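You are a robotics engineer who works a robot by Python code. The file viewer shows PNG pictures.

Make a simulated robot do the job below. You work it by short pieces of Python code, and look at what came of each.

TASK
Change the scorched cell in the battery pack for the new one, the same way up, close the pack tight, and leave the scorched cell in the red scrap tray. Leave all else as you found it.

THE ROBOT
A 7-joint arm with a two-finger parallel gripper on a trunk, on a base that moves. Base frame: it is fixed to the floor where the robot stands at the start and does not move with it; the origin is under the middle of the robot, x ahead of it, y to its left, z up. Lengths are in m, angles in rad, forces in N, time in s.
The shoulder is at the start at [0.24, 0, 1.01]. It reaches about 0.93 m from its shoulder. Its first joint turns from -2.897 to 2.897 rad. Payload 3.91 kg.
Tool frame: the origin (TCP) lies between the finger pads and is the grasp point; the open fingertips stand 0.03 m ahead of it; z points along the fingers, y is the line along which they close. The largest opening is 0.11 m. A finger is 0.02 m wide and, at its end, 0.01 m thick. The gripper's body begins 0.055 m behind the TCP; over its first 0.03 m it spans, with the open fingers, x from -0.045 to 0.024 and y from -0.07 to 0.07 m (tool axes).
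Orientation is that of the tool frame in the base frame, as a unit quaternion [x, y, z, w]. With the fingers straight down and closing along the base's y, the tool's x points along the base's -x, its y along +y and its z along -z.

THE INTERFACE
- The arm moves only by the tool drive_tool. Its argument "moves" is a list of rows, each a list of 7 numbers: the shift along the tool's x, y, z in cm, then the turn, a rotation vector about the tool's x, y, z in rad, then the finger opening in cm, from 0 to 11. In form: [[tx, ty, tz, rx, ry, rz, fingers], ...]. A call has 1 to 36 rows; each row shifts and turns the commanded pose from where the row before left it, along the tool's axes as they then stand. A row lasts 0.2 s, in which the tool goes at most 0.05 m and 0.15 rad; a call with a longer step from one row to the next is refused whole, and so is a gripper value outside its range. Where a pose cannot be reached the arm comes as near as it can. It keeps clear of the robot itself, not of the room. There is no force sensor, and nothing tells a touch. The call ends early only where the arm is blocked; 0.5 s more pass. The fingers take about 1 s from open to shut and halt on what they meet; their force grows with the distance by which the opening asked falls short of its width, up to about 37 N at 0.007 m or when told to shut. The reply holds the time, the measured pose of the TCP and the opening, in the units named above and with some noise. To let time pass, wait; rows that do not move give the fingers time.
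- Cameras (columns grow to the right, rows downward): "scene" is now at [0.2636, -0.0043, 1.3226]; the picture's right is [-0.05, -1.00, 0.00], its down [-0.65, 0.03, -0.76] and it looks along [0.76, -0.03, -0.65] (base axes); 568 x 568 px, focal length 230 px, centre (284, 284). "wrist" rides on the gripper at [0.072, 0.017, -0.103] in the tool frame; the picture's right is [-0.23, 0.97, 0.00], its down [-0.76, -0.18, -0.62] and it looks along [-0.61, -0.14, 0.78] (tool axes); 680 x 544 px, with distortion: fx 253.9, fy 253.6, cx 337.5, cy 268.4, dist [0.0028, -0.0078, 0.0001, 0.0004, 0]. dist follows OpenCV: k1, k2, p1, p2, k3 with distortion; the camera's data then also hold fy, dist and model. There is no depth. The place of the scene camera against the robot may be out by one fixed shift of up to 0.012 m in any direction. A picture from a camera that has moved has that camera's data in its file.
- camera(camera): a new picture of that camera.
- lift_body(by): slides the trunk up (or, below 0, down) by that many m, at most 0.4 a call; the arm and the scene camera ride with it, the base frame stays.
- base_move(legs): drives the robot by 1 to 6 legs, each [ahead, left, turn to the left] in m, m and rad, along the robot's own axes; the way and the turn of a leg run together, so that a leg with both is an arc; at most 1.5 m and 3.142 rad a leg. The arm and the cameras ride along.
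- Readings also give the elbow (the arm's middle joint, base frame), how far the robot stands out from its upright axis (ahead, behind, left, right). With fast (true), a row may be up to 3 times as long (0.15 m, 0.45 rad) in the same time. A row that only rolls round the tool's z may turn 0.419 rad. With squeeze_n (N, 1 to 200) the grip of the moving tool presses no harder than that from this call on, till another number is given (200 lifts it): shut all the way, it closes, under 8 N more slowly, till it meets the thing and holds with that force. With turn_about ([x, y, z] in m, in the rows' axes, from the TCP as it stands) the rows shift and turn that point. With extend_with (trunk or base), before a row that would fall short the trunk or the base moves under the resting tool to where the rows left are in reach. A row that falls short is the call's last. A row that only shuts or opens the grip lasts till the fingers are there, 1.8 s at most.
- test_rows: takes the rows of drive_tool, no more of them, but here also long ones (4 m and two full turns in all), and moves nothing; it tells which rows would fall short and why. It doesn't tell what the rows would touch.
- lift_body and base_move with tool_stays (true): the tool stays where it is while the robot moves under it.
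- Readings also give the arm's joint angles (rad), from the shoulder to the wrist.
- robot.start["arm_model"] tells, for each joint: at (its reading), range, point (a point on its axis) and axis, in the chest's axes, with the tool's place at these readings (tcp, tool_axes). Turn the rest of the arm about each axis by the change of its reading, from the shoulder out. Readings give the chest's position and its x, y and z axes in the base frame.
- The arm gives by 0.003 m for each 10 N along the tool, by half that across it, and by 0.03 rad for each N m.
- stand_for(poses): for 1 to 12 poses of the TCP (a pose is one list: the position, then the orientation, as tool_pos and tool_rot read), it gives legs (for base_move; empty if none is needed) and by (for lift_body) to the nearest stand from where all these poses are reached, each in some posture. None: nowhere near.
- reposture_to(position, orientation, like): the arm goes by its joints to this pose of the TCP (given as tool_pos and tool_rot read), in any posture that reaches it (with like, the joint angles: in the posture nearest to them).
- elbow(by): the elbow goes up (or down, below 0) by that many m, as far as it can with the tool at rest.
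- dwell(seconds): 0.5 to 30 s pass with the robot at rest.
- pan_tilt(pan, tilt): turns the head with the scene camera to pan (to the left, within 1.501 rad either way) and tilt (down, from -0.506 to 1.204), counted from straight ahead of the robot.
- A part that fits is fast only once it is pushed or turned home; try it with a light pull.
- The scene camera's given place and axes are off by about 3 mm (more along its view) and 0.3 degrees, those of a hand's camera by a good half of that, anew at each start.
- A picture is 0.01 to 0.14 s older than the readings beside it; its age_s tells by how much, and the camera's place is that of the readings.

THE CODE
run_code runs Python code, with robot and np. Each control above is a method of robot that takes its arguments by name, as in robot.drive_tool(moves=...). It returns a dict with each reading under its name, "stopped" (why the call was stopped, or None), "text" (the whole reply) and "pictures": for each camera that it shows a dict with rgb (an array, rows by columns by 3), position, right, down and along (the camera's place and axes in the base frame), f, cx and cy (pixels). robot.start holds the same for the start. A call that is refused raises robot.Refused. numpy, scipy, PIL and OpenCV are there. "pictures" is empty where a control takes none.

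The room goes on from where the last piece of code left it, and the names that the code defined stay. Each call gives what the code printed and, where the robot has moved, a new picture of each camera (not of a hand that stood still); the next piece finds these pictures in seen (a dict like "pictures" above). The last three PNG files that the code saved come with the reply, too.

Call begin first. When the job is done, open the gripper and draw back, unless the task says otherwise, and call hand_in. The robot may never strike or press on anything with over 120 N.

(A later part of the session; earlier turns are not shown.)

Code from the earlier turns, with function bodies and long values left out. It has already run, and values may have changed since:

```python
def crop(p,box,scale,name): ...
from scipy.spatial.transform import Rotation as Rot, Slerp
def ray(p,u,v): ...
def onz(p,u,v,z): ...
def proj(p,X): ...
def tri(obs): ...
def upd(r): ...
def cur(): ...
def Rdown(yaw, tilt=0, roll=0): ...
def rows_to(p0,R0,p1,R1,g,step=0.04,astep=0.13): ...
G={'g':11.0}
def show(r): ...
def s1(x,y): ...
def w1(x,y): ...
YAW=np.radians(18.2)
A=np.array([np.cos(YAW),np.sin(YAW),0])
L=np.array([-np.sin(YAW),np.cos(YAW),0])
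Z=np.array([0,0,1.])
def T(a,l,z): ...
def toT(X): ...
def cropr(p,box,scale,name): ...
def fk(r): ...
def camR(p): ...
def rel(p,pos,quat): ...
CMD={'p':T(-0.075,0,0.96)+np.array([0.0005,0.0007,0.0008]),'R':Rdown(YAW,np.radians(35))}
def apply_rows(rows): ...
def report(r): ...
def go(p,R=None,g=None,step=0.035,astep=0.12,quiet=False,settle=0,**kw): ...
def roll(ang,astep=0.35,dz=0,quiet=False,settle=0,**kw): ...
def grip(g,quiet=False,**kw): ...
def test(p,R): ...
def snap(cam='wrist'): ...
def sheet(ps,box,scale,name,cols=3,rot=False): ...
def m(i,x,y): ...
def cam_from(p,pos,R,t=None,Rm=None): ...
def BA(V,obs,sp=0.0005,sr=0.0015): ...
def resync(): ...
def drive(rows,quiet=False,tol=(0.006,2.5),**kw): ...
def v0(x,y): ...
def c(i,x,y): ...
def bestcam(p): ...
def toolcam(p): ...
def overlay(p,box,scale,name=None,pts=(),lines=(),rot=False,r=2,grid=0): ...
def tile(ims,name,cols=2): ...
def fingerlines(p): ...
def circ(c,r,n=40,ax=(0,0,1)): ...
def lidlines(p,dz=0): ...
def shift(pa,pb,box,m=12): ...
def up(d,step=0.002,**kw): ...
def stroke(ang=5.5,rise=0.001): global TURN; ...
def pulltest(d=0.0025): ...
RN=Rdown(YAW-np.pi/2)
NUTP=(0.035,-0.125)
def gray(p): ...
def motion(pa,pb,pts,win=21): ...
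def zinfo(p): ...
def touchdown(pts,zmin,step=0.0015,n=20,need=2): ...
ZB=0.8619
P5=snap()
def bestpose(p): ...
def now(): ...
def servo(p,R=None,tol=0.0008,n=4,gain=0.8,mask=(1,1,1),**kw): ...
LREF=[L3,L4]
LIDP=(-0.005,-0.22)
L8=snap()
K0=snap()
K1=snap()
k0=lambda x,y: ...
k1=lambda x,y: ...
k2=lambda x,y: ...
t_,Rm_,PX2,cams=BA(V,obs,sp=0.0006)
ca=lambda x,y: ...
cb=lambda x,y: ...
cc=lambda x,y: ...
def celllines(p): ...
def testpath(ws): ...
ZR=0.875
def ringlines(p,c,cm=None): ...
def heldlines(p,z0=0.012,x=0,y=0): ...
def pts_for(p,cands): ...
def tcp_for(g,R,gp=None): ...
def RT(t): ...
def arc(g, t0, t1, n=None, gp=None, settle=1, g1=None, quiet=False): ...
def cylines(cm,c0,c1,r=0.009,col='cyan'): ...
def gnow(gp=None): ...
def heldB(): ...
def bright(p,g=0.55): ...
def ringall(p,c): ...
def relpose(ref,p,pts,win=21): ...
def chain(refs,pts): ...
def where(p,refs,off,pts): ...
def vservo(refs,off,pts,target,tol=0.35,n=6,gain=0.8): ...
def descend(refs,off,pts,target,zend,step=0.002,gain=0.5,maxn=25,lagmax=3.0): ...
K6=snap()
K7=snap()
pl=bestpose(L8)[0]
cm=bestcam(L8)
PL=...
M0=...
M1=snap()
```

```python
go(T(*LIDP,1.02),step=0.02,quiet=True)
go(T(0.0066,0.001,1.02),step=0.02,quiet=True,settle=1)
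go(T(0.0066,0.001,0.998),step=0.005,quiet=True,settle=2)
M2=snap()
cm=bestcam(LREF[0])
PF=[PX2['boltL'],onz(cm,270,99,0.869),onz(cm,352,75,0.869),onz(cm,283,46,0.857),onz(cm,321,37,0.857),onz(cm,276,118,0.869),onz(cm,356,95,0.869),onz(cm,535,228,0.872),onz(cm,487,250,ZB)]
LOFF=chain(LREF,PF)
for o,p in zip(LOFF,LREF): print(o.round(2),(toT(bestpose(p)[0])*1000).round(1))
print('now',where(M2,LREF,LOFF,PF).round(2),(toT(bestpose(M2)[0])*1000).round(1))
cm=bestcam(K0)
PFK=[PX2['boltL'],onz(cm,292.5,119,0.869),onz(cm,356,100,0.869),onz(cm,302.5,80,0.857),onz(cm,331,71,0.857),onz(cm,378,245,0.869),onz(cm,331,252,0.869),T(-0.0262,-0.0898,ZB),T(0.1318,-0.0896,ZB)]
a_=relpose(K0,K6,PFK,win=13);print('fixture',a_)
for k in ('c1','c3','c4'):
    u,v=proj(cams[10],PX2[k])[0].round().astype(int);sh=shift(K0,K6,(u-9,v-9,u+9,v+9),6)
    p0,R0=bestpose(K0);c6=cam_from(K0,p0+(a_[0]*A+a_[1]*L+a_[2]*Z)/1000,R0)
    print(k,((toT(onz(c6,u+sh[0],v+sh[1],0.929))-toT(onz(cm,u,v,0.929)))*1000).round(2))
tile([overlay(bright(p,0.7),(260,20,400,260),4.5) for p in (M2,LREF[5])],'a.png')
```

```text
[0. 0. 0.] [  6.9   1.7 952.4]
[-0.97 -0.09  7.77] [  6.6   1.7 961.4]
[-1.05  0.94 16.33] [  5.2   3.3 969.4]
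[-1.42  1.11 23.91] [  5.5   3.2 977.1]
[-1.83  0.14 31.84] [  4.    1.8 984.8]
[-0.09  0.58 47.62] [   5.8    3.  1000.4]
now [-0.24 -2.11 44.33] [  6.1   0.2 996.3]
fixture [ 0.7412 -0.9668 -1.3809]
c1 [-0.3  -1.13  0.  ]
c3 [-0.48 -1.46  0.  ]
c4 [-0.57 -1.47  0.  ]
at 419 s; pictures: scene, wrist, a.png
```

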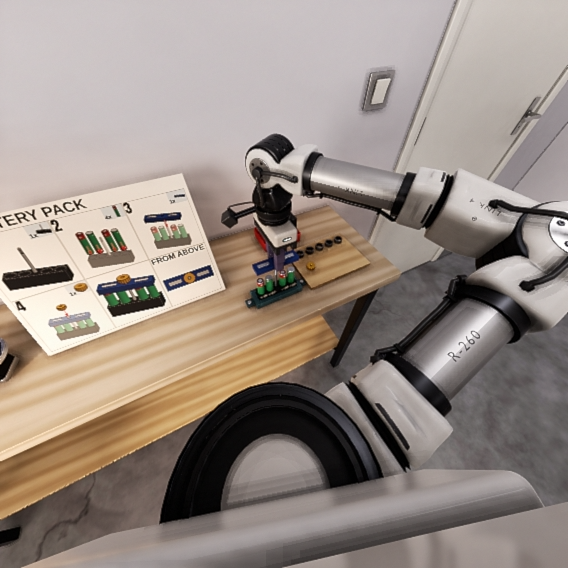

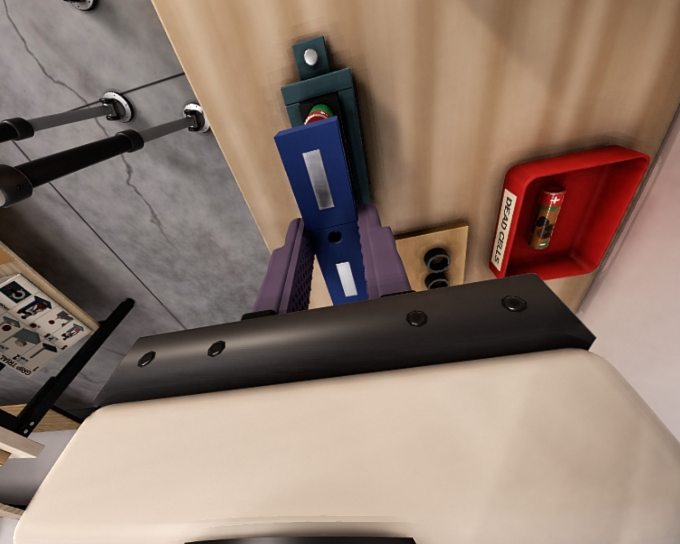

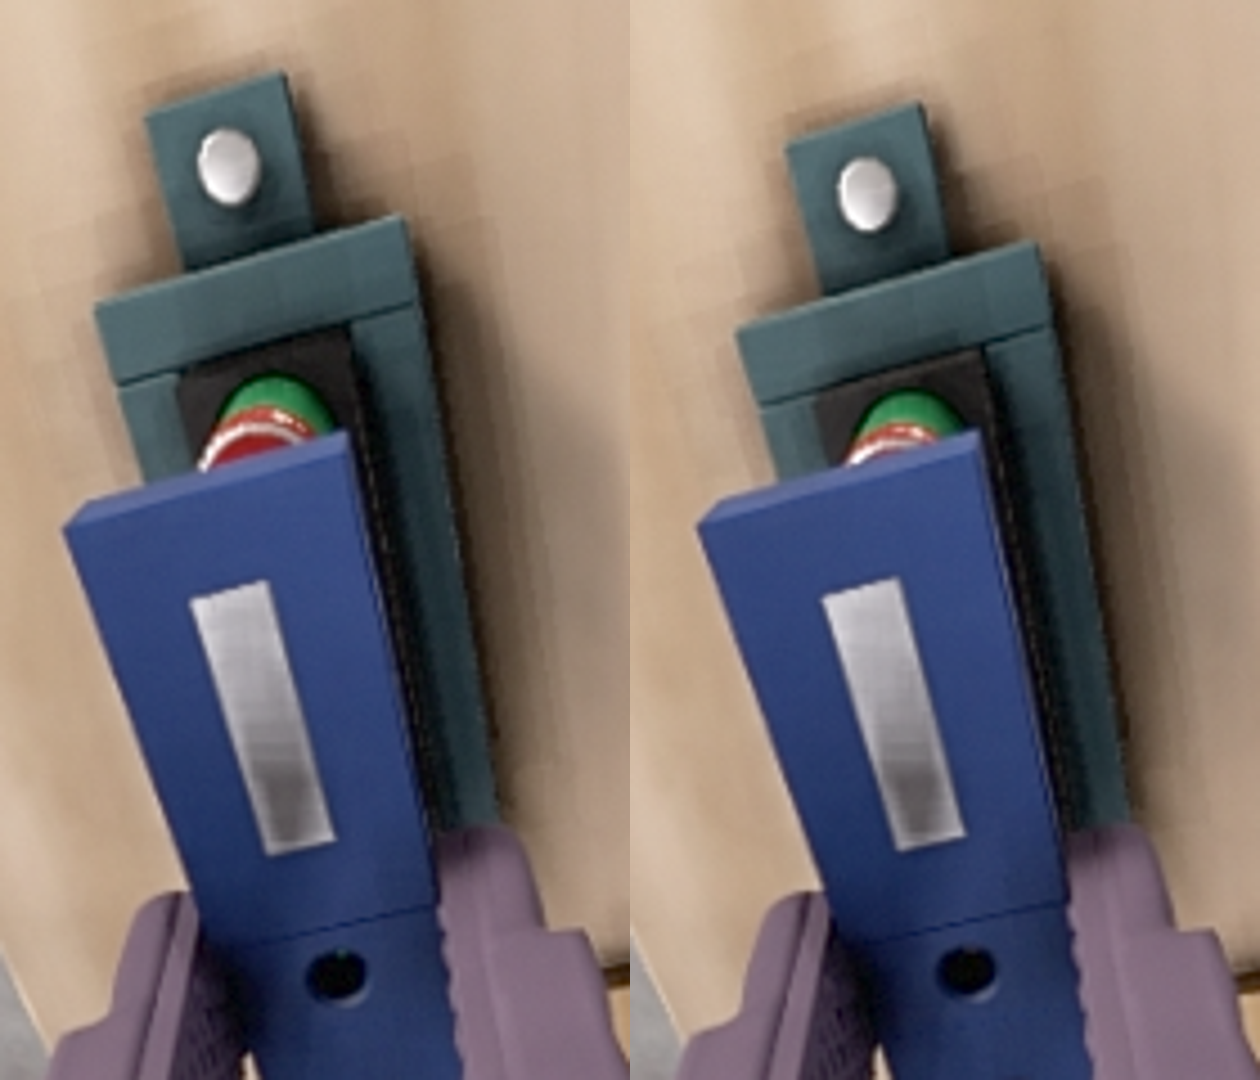

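```python
TG=(-0.7,-0.6)
go(CMD['p']-0.0004*A+0.0012*L-0.016*Z,step=0.003,quiet=True,settle=2)
M3,w=vservo(LREF,LOFF,PF,TG,tol=0.4,n=4)
M4,w=descend(LREF,LOFF,PF,TG,12,lagmax=2.6)
print('held',shift(M1,M4,(300,145,335,212)))
tile([overlay(bright(p,0.7),(260,60,400,290),4.5) for p in (M4,LREF[1])],'a.png')
```

```text
at [-0.22 -0.4  26.9 ] [np.float64(982.0), np.float64(978.9), np.float64(979.2)]
  at [-1.52 -0.49 26.58] [np.float64(982.0), np.float64(980.5), np.float64(978.8)]
  at [-0.23 -1.06 27.15] [np.float64(982.0), np.float64(979.1), np.float64(978.8)]
  at [-1.07 -0.39 26.95] [np.float64(982.0), np.float64(978.2), np.float64(978.8)]
  at [-0.37 -1.28 25.6 ] lag 1.1 [np.float64(980.0), np.float64(978.7), np.float64(978.0)]
  at [-1.29 -0.14 22.36] lag -0.1 [np.float64(978.0), np.float64(976.4), np.float64(975.1)]
  at [-0.61  0.06 21.04] lag 0.5 [np.float64(976.0), np.float64(972.2), np.float64(972.6)]
  at [ 0.32 -0.16 19.94] lag 1.4 [np.float64(974.0), np.float64(970.9), np.float64(971.6)]
  at [-2.06 -1.09 14.56] lag -1.9 [np.float64(972.0), np.float64(968.8), np.float64(968.6)]
  at [-0.39 -1.06 14.8 ] lag 0.3 [np.float64(970.0), np.float64(967.3), np.float64(967.3)]
  at [-1.45 -0.72 12.91] lag 0.4 [np.float64(968.0), np.float64(964.5), np.float64(965.3)]
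  at [-1.31 -0.78 11.89] lag 1.4 [np.float64(966.0), np.float64(962.5), np.float64(962.6)]
end
held [0.03 0.06 0.98]
at 433 s; pictures: scene, wrist, a.png
```

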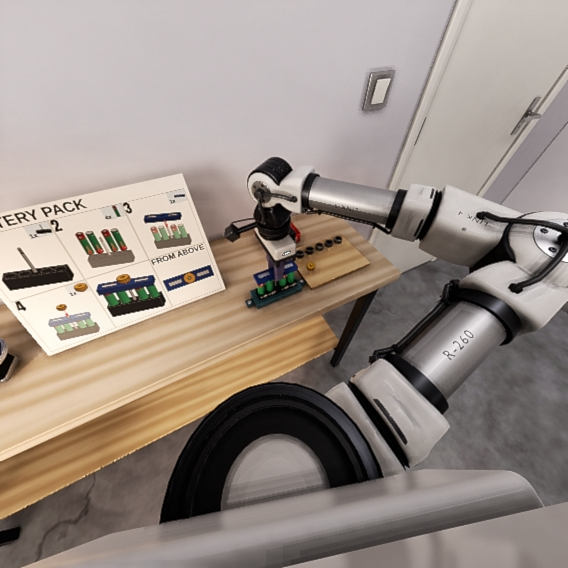

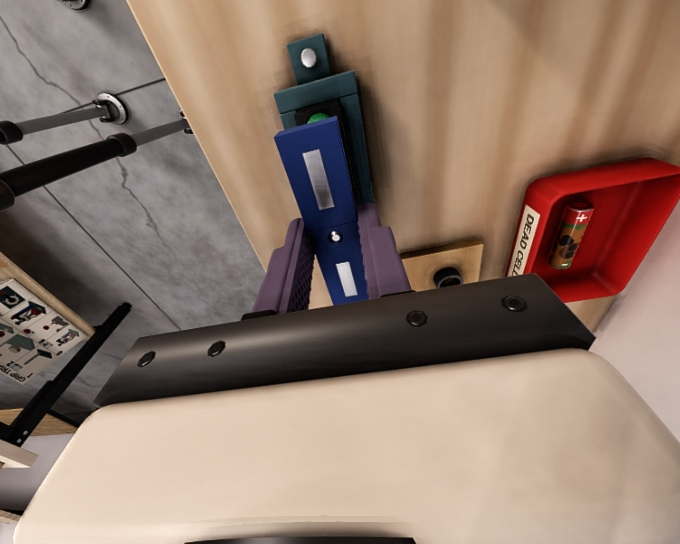

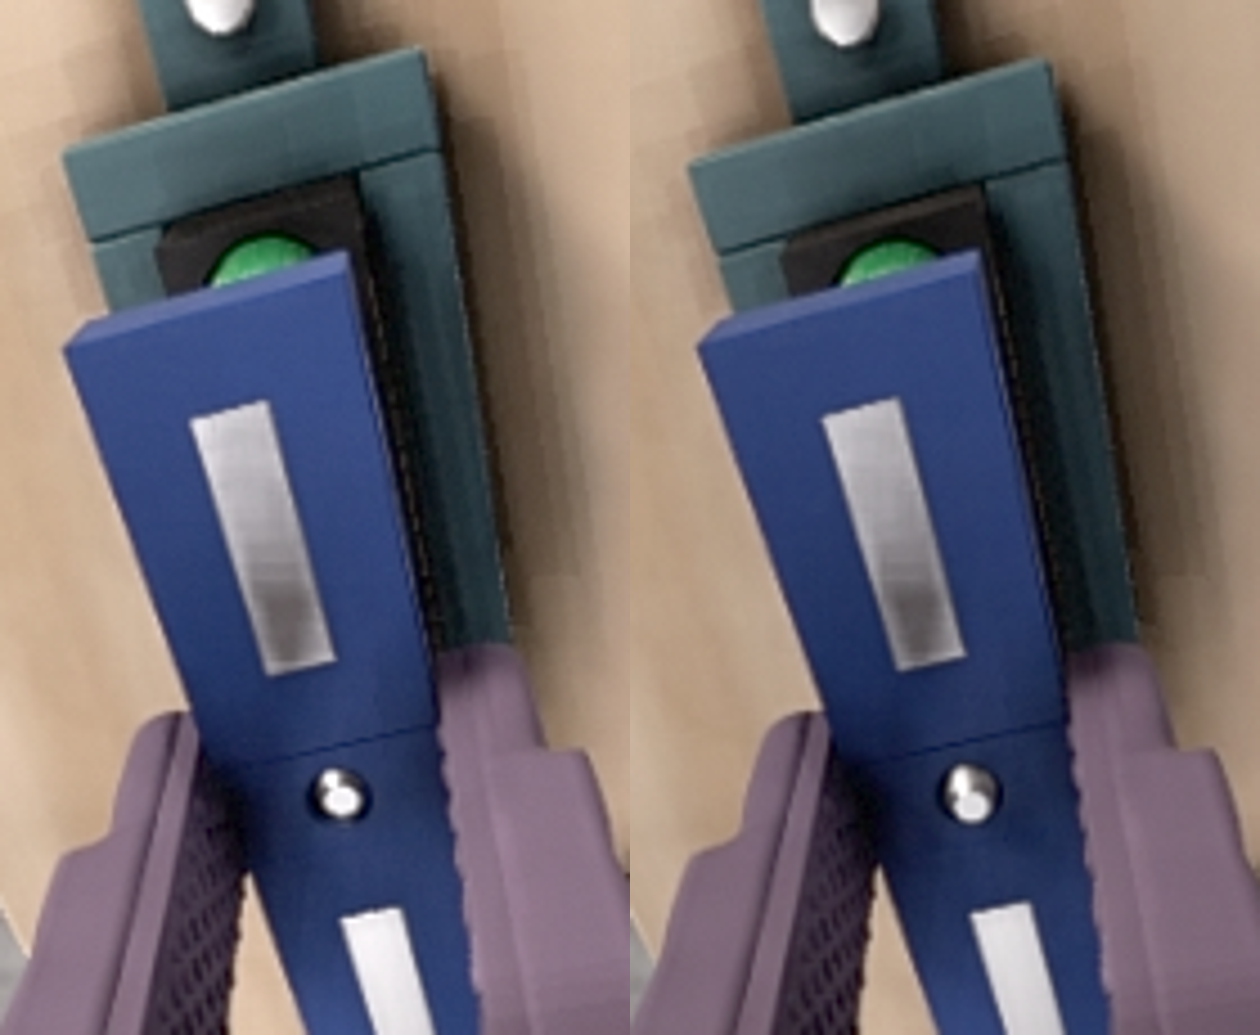

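```python
M5,w=descend(LREF,LOFF,PF,TG,-4.5,lagmax=2.2,gain=0.3)
print('held',shift(M1,M5,(300,145,335,212)))
tile([overlay(bright(p,0.7),(260,60,400,290),4.5) for p in (M5,LREF[0])],'a.png')
```

```text
at [-1.52 -0.79  8.44] lag -1.2 [np.float64(964.0), np.float64(960.4), np.float64(961.3)]
  at [-1.5   0.1   5.82] lag -1.8 [np.float64(962.0), np.float64(960.4), np.float64(959.0)]
  at [-0.49  0.16  4.51] lag -1.2 [np.float64(960.0), np.float64(958.5), np.float64(957.8)]
  at [-0.66  0.04  1.56] lag -2.1 [np.float64(958.0), np.float64(955.3), np.float64(954.7)]
  at [-0.25  0.09  0.99] lag -0.7 [np.float64(956.0), np.float64(952.6), np.float64(953.5)]
  at [-0.77 -0.65 -2.34] lag -2.0 [np.float64(954.0), np.float64(951.2), np.float64(951.4)]
  at [ 0.19 -0.28 -0.5 ] lag 1.8 [np.float64(952.0), np.float64(951.1), np.float64(951.3)]
  at [-0.5  -0.49 -1.72] lag 2.6 [np.float64(950.0), np.float64(951.0), np.float64(952.0)]
stall
held [0.03 0.06 0.98]
at 442 s; pictures: scene, wrist, a.png
```

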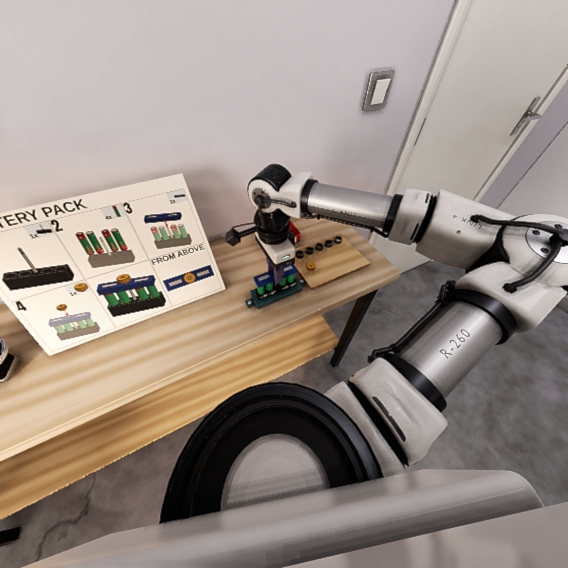

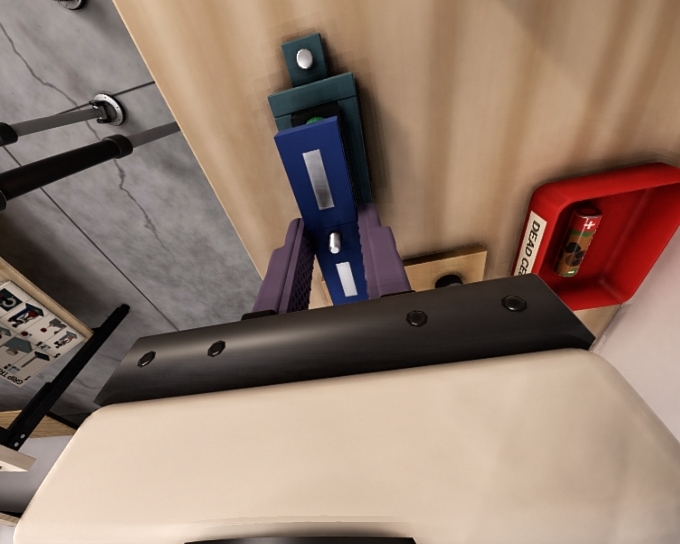

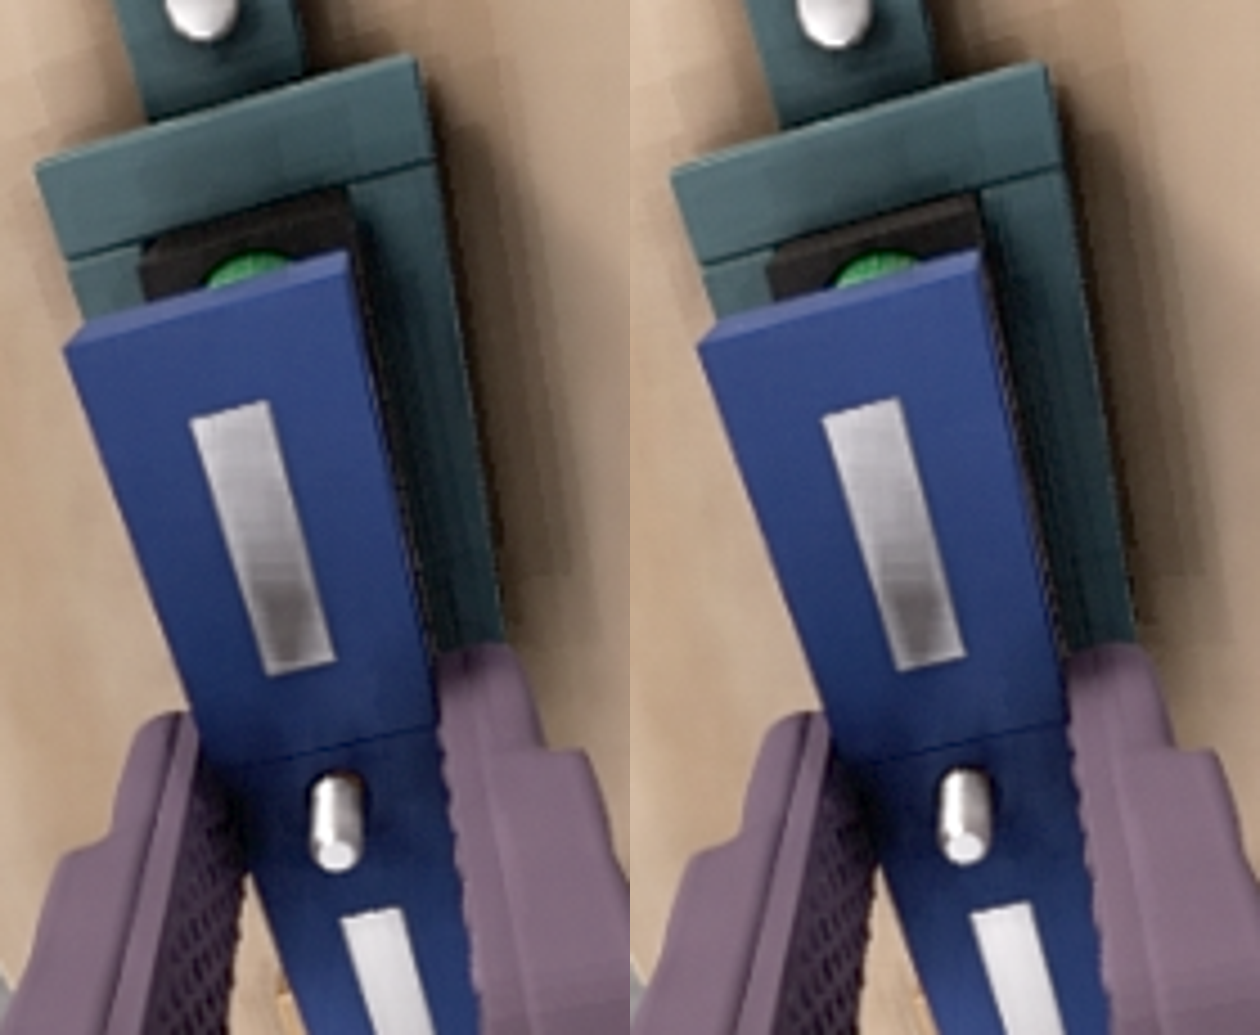

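```python
up(0.0035,quiet=True,settle=1)
grip(3.2,quiet=True);grip(4.4,quiet=True)
up(0.03,step=0.005,quiet=True)
ST=np.array([0.0063,0.0010])
RS=Rdown(YAW)
go(T(*ST,0.992),RS,step=0.005,settle=2)
SREF=[snap()]
for d in (0.008,0.008):
    up(-d,step=0.003,quiet=True,settle=2);SREF.append(snap())
tile([overlay(p,(305,195,365,265),8,pts=proj(toolcam(p),[[0,0,bestpose(p)[0][2]-0.9465],[0,0,bestpose(p)[0][2]-0.9333]])) for p in SREF],'a.png',cols=3)
print([(toT(bestpose(p)[0])*1000).round(1) for p in SREF])
overlay(SREF[1],(200,100,470,290),5,'b.png',lines=lidlines(SREF[1]))
```

```text
t 449.4 cmdT [  6.3   1.  992. ] meas-cmd(T) mm [-0.3  0.2 -1.7] fk [-1.2 -0.7 -2.9] deg [ 0.04 -0.23  0.1 ] open 0.0434 q [1.187, 1.691, -1.312, 2.128, -1.332, 1.721, -2.489] 
[array([  5.5,   0.7, 989.7]), array([  6.2,   1.4, 982. ]), array([  5. ,   1. , 973.9])]
at 453 s; pictures: scene, wrist, a.png, b.png
```

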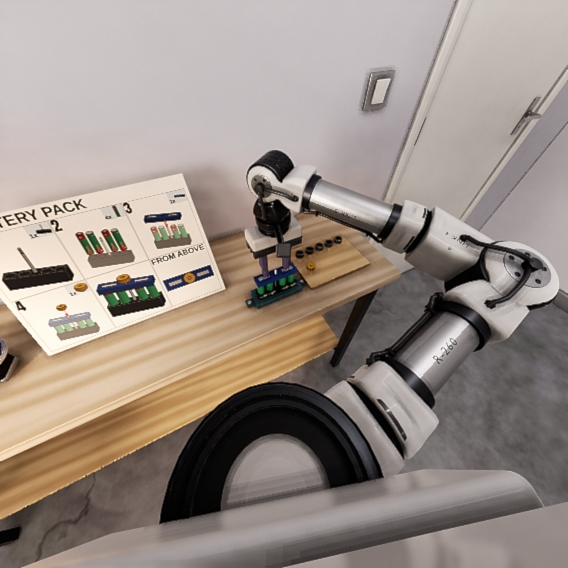

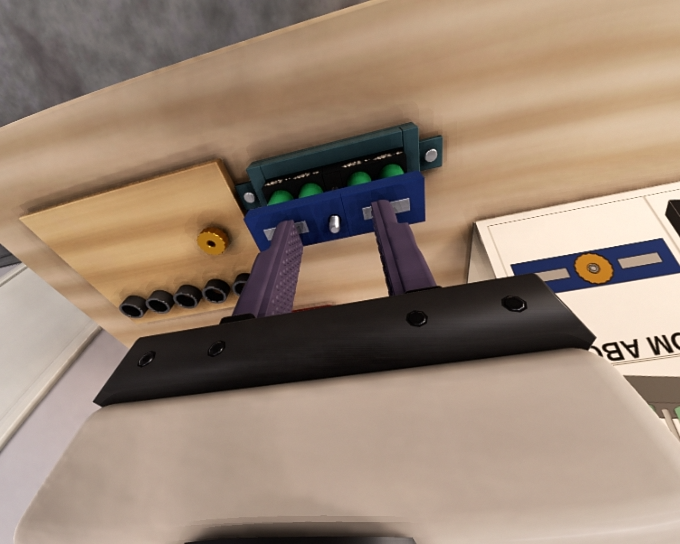

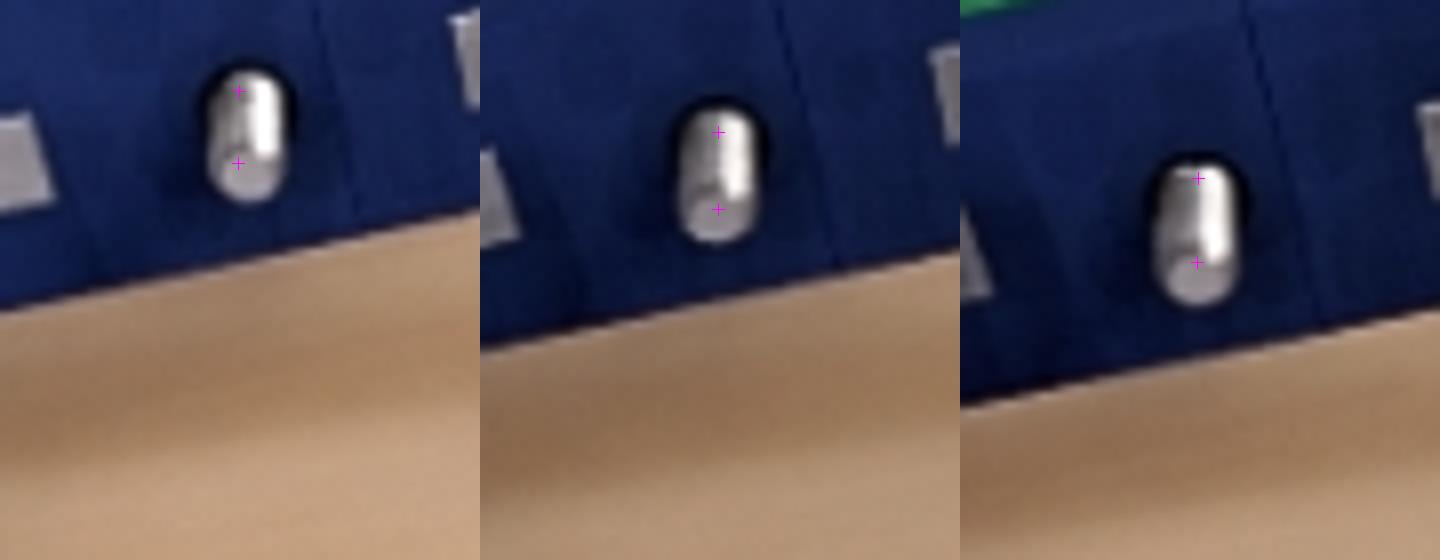

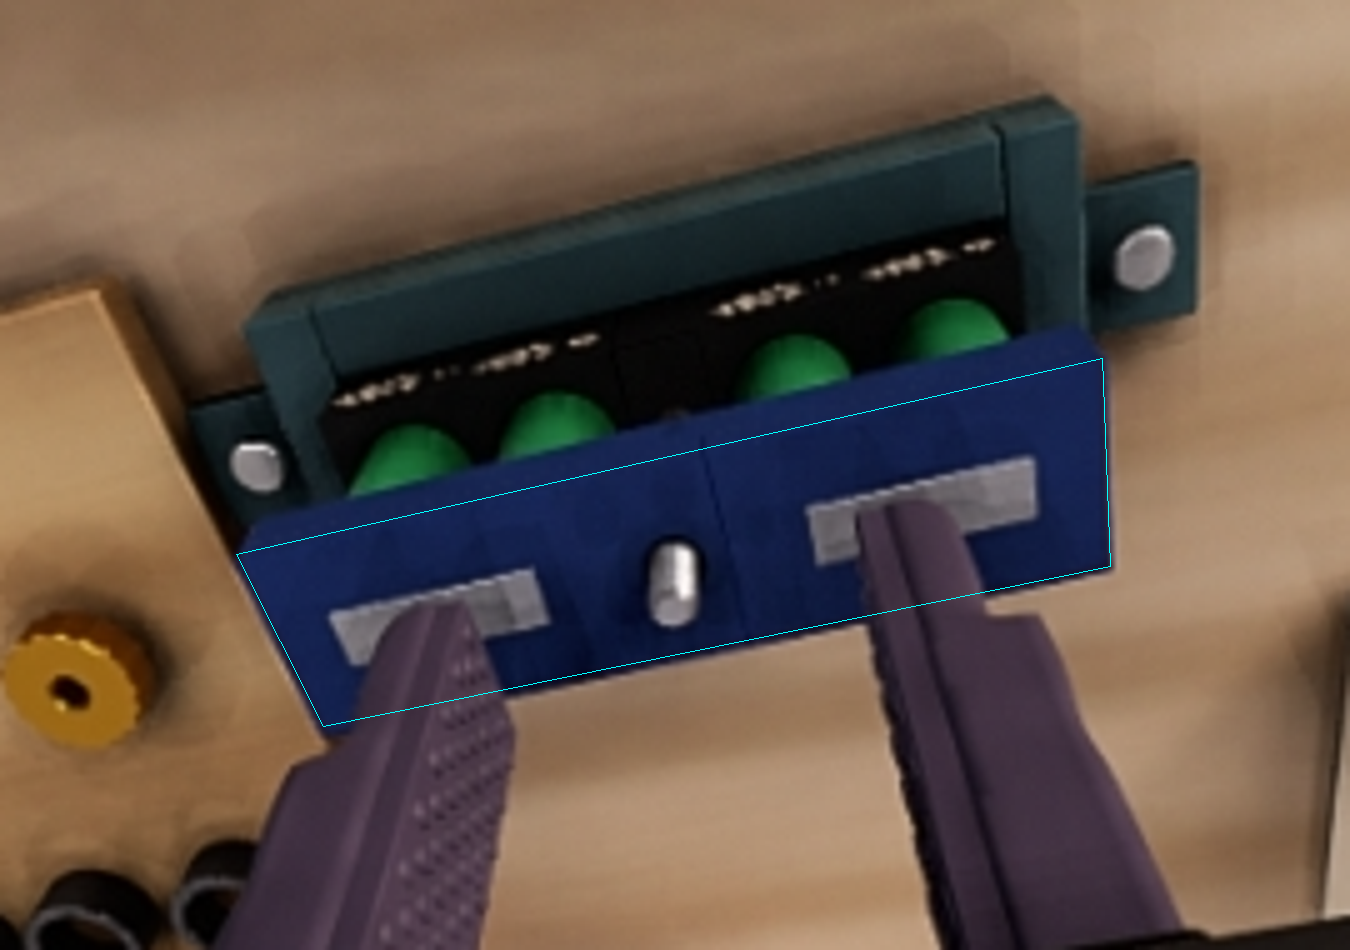

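```python
def stud_off(p,x,y):
    tcm=toolcam(p);o,d=ray(tcm,305+x/8-0.5,195+y/8-0.5);zt=bestpose(p)[0][2]-0.9465
    X=o+d*(zt-o[2])/d[2];W=bestpose(p)[1].apply([X[0],X[1],0]);return np.array([W@A,W@L])*1000
cm=bestcam(SREF[1])
f5=lambda x,y,z:onz(cm,200+x/5-0.5,100+y/5-0.5,z)
PS=[f5(1035,475,0.9333),f5(1110,566,0.9333),f5(1097,350,0.9333),f5(240,552,0.9333),f5(1143,258,0.858),f5(257,465,0.858),f5(745,300,0.878),f5(530,352,0.878),f5(380,388,0.878),f5(925,260,0.878),f5(1070,112,0.869),f5(250,322,0.869),f5(95,292,ZB)]
SOFF=chain(SREF,PS)
for p,o,xy in zip(SREF,SOFF,((246,175),(715-480,220),(1194-960,280))): print(o.round(2),(o[:2]+stud_off(p,*xy)).round(2))
up(0.035,step=0.01,quiet=True)
go(T(*NUTP,1.01),RN,quiet=True,step=0.02)
pn=bestpose(P5)[0];print(toT(pn))
go(T(0.035,-0.1255,0.925),g=4.2,step=0.015,quiet=True,settle=1)
go(T(0.035,-0.1255,0.899),step=0.005,settle=2)
M6=snap()
def nutoff(p,ztop):
    # centre of the nut's bore on its top face, in the tool frame
    im=p['rgb'].astype(float);zt=bestpose(p)[0][2]-ztop if ztop>0.5 else ztop
    u0,v0=proj(toolcam(p),[0,0,zt])[0]
    g=im[...,0]+im[...,1]
    y0,x0=int(v0)-11,int(u0)-11;sub=g[y0:y0+23,x0:x0+23]
    thr=(np.median(sub)+sub.min())/2
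    from scipy import ndimage as ni
    lab,n=ni.label(sub<thr);k=lab[np.unravel_index(np.argmin(ni.gaussian_filter(sub,2)),sub.shape)]
    cy,cx=ni.center_of_mass(lab==k);u,v=x0+cx,y0+cy
    o,d=ray(toolcam(p),u,v);X=o+d*(zt-o[2])/d[2]
    return X,(u,v)
X,uv=nutoff(M6,0.8772);print(X*1000)
overlay(M6,(295,195,375,275),10,'a.png',pts=[uv],lines=[proj(toolcam(M6),circ(X,0.013))]+fingerlines(M6))
```

```text
[0. 0. 0.] [1.1  0.33]
[ 0.79  0.65 -7.78] [1.56 0.21]
[ -0.33   0.82 -15.21] [1.01 0.21]
[ 0.0353 -0.1252  0.8927]
t 461.0 cmdT [  35.  -125.5  899. ] meas-cmd(T) mm [-0.5 -0.4 -1.8] fk [-1.9  0.1 -1.6] deg [-0.09  0.07  0.03] open 0.0418 q [1.257, 1.705, -1.609, 1.869, -1.456, 1.497, -1.286] 
[ 1.2236  0.012  20.1845]
at 462 s; pictures: scene, wrist, a.png
```

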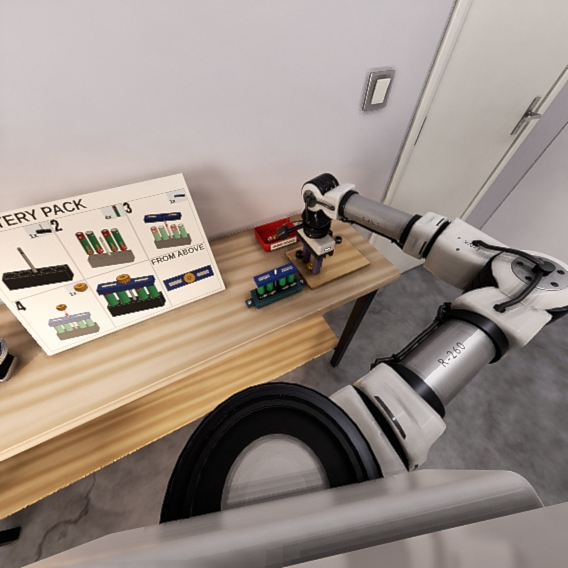

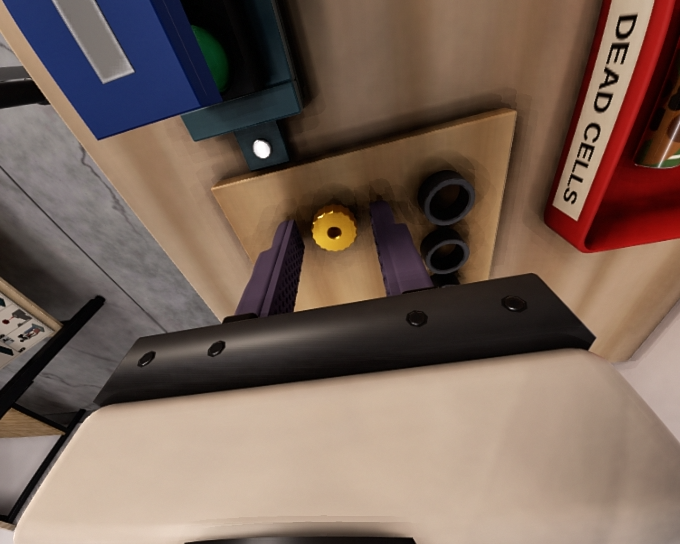

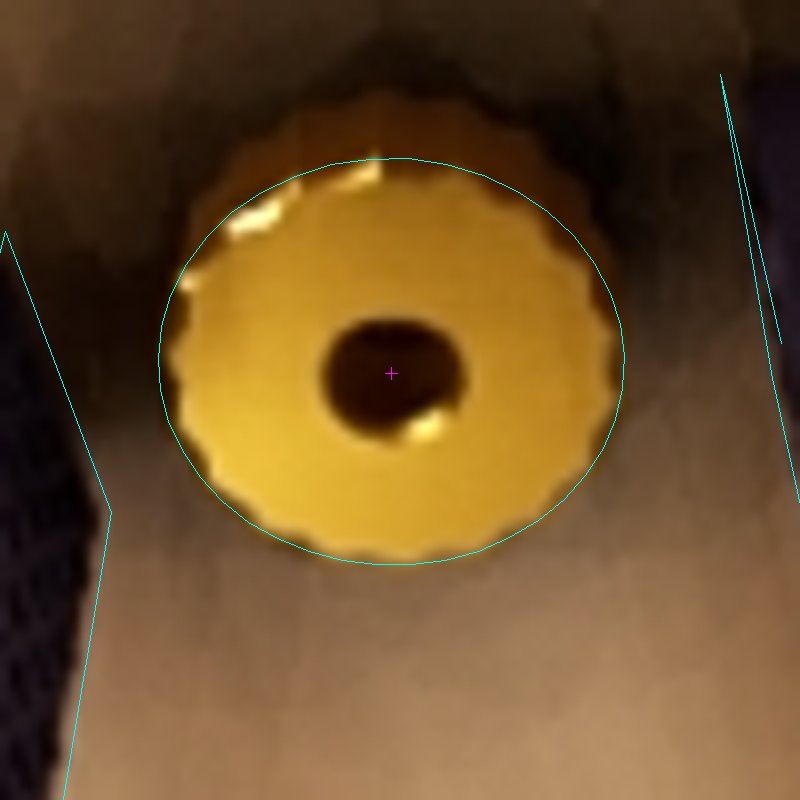

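```python
go(CMD['p']+0.0007*L-0.001*Z,step=0.001,quiet=True,settle=2)
M7=snap();print(nutoff(M7,0.8772)[0]*1000,zinfo(M7))
grip(0)
M8=snap();ZT=bestpose(M8)[0][2]-0.8772;print(nutoff(M8,0.8772)[0]*1000,zinfo(M8))
up(0.02,step=0.005,quiet=True)
go(T(*NUTP,1.015),step=0.02,quiet=True)
go(T(0.0067,0.0012,1.015),RS,step=0.015,quiet=True,settle=1)
go(T(0.0067,0.0012,0.993),step=0.004,settle=2)
M9=snap()
print(where(M9,SREF,SOFF,PS),nutoff(M9,ZT)[0]*1000)
tile([overlay(p,(295,185,375,275),8,pts=proj(toolcam(p),[[0,0,ZT]]),lines=[proj(toolcam(p),circ([0,0,ZT],r_)) for r_ in (0.0125,0.004)]) for p in (M8,M9)],'a.png')
```

```text
[ 1.277   0.0047 18.7884] [np.float64(898.0), np.float64(895.9), np.float64(896.1)]
t 463.9 cmdT [  35.  -124.8  898. ] meas-cmd(T) mm [-1.5 -0.1 -2.1] fk [-1.9 -0.9 -1.9] deg [-0.09  0.07  0.03] open 0.0241 q [1.257, 1.703, -1.611, 1.868, -1.457, 1.496, -1.286] 
[ 1.3225 -0.0484 18.7884] [np.float64(898.0), np.float64(895.9), np.float64(896.1)]
t 472.1 cmdT [  6.7   1.2 993. ] meas-cmd(T) mm [ 0.8 -1.2 -3. ] fk [-0.7 -0.9 -2.5] deg [-0.13  0.1   0.22] open 0.0241 q [1.182, 1.695, -1.311, 2.122, -1.328, 1.726, -2.489] 
[ 0.259  -0.0198  1.0736] [ 1.042   0.6216 18.7884]
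at 473 s; pictures: scene, wrist, a.png
```

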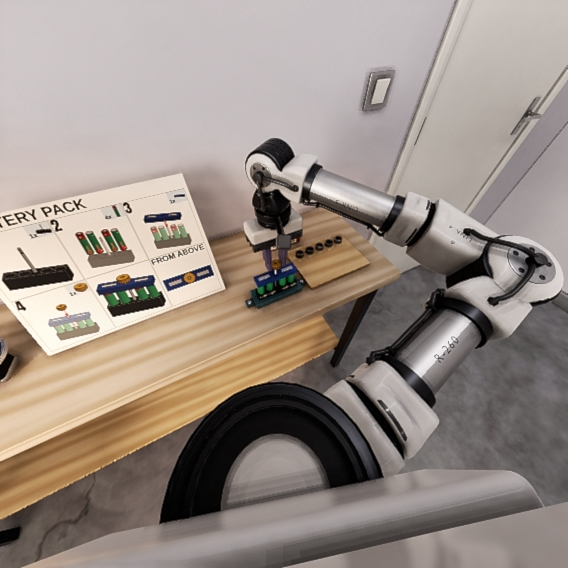

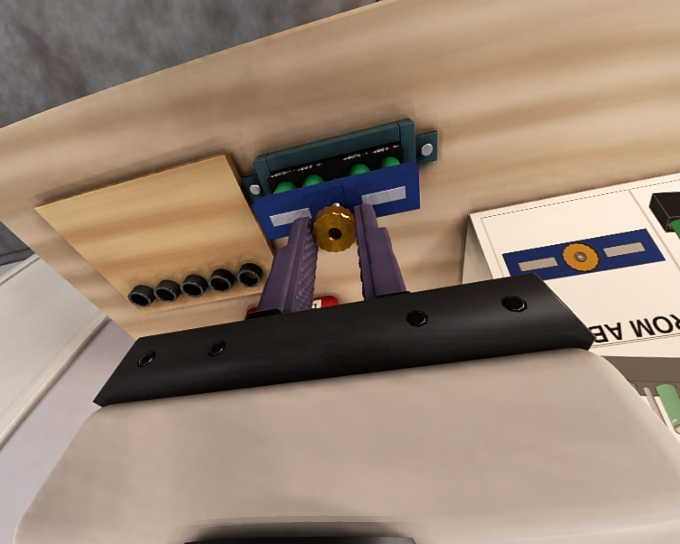

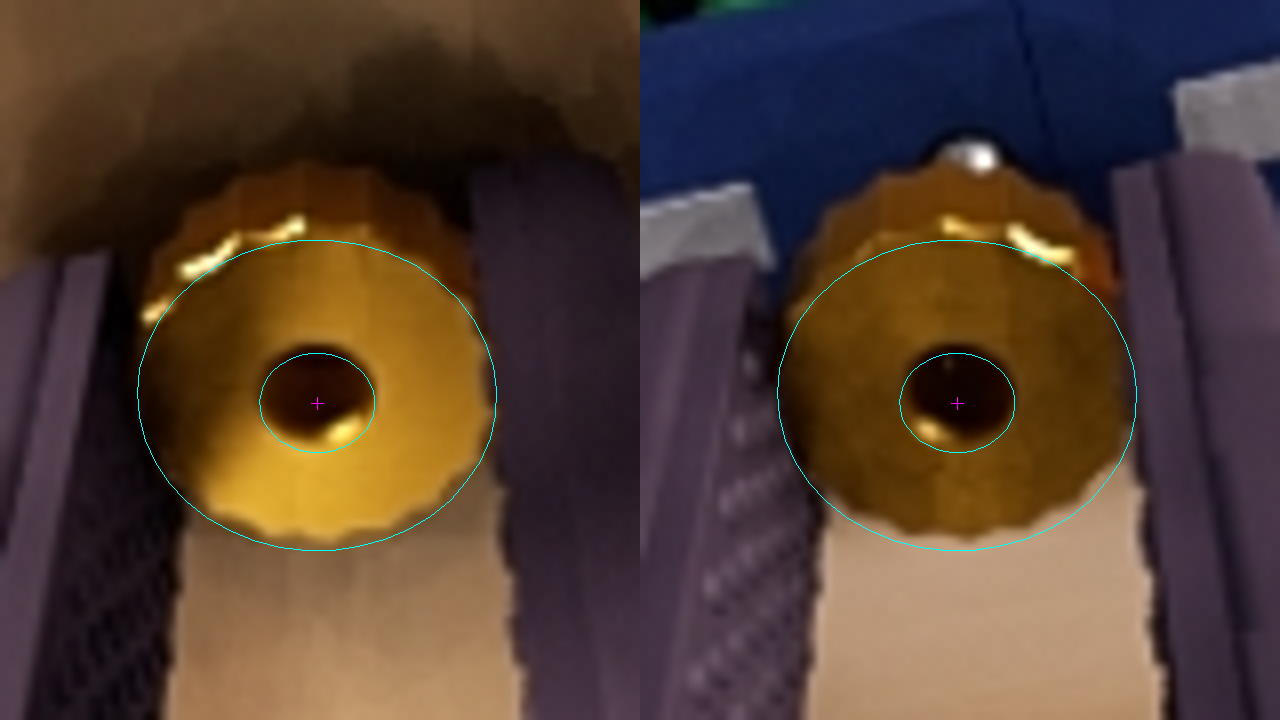

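```python
TGN=(1.8,0.1)
go(CMD['p']+0.0013*A-0.006*Z,step=0.002,quiet=True,settle=2)
M10,w=vservo(SREF,SOFF,PS,TGN,tol=0.4,n=4,gain=0.6)
M11,w=descend(SREF,SOFF,PS,TGN,-22,step=0.0015,lagmax=2.0,gain=0.4)
print('held',shift(M9,M11,(320,212,350,250)))
tile([overlay(p,(270,160,400,275),5.5) for p in (M10,M11)],'a.png')
```

```text
at [ 2.36  0.19 -4.87] [np.float64(987.0), np.float64(984.3), np.float64(984.9)]
  at [ 1.81  0.01 -4.82] [np.float64(987.0), np.float64(984.3), np.float64(984.9)]
  at [ 1.76 -0.16 -6.  ] lag 0.3 [np.float64(985.5), np.float64(982.8), np.float64(982.9)]
  at [ 0.98  0.3  -7.46] lag 0.3 [np.float64(984.0), np.float64(981.9), np.float64(982.0)]
  at [ 2.3  -0.03 -9.55] lag -0.3 [np.float64(982.5), np.float64(980.2), np.float64(979.8)]
  at [  2.16  -0.13 -10.51] lag 0.3 [np.float64(981.0), np.float64(978.2), np.float64(978.6)]
  at [  1.66   0.35 -12.25] lag 0.0 [np.float64(979.5), np.float64(976.0), np.float64(976.6)]
  at [  1.48   0.21 -14.29] lag -0.5 [np.float64(978.0), np.float64(975.7), np.float64(975.4)]
  at [  1.44   0.11 -15.19] lag 0.1 [np.float64(976.5), np.float64(974.8), np.float64(973.4)]
  at [  1.73   0.19 -16.98] lag -0.2 [np.float64(975.0), np.float64(971.5), np.float64(971.9)]
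  at [  1.76   0.2  -16.92] lag 1.4 [np.float64(973.5), np.float64(971.5), np.float64(971.8)]
  at [  1.78   0.2  -17.22] lag 2.6 [np.float64(972.0), np.float64(971.4), np.float64(971.8)]
stall
held [-0.57 -0.03  0.94]
at 487 s; pictures: scene, wrist, a.png
```

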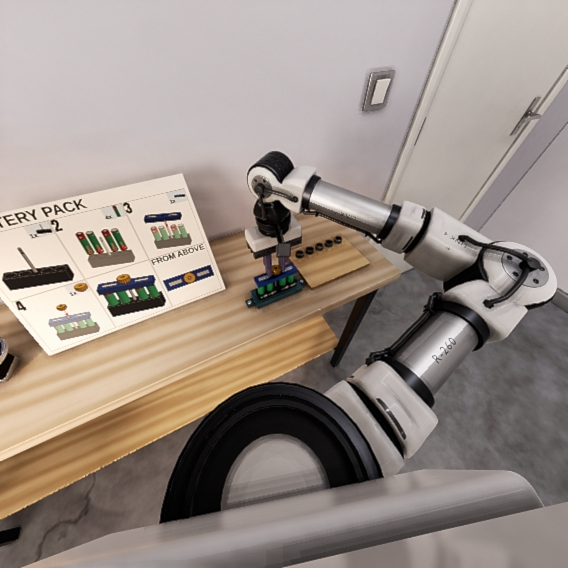

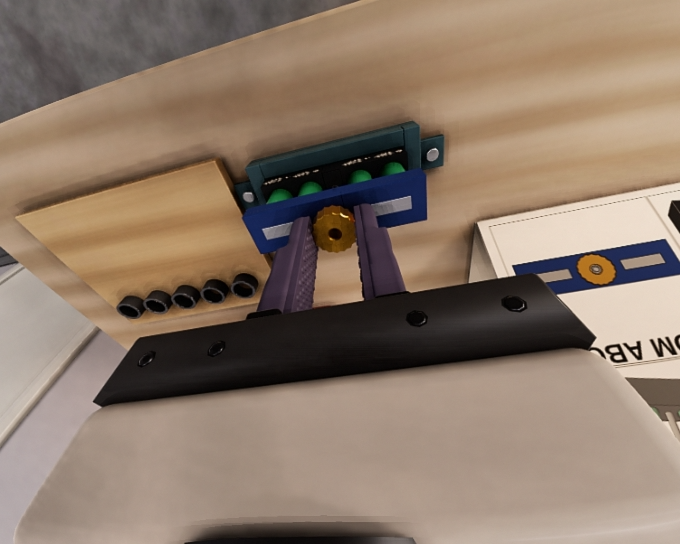

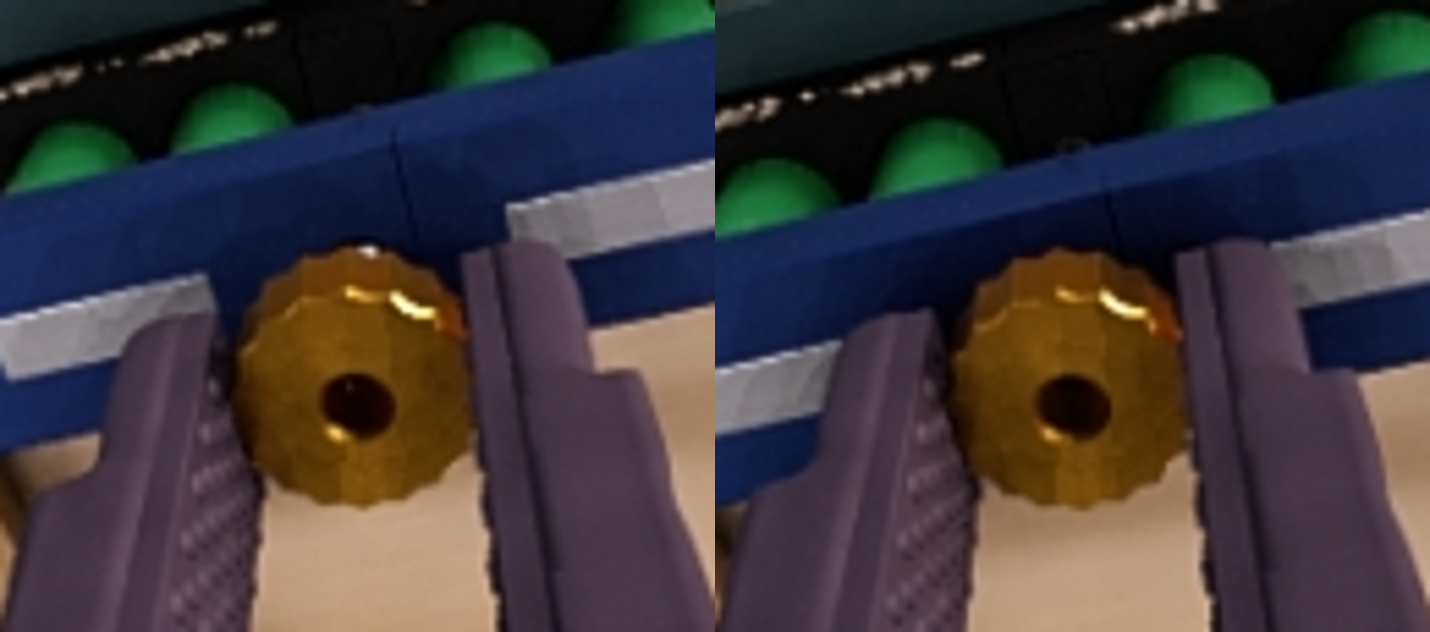

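```python
def roll_about(ang,off,dz=0,astep=0.14,settle=1,quiet=False,tol=(0.007,2.5)):
    n=int(np.ceil(abs(ang)/astep));off=np.array(off,float);rv=np.array([0,0,ang/n])
    d=off-Rot.from_rotvec(rv).apply(off)+np.array([0,0,dz/n])
    return drive([[*map(float,d*100),0,0,ang/n,G['g']]]*n+[[0,0,0,0,0,0,G['g']]]*settle,quiet,tol=tol)
up(0.0007,quiet=True)
roll_about(2.6,[0.0007,0.0002,0],dz=0.0004);T1=snap()
roll_about(2.6,[0.0007,0.0002,0],dz=0.0004);T2=snap()
TURN2=5.2
tile([overlay(p,(240,130,430,290),3.7,lines=lidlines(p)) for p in (T1,T2)],'a.png')
print(zinfo(T1),zinfo(T2))
```

```text
t 491.0 cmdT [  6.5   1.1 972.3] meas-cmd(T) mm [-0.8 -0.5 -2.1] fk [-2.  -0.4 -1.5] deg [ 0.05 -0.1   0.06] open 0.0239 q [1.229, 1.888, -1.463, 2.143, -1.244, 1.485, 0.052] 
t 495.8 cmdT [  7.7   1.8 971.9] meas-cmd(T) mm [-1.5 -0.6 -1.4] fk [-1.5 -0.6 -2.8] deg [ 0.07 -0.09 -0.08] open 0.0239 q [1.225, 1.902, -1.47, 2.14, -1.237, 1.475, 2.656] 
[np.float64(972.3), np.float64(970.2), np.float64(970.9)] [np.float64(971.9), np.float64(970.5), np.float64(969.1)]
at 496 s; pictures: scene, wrist, a.png
```

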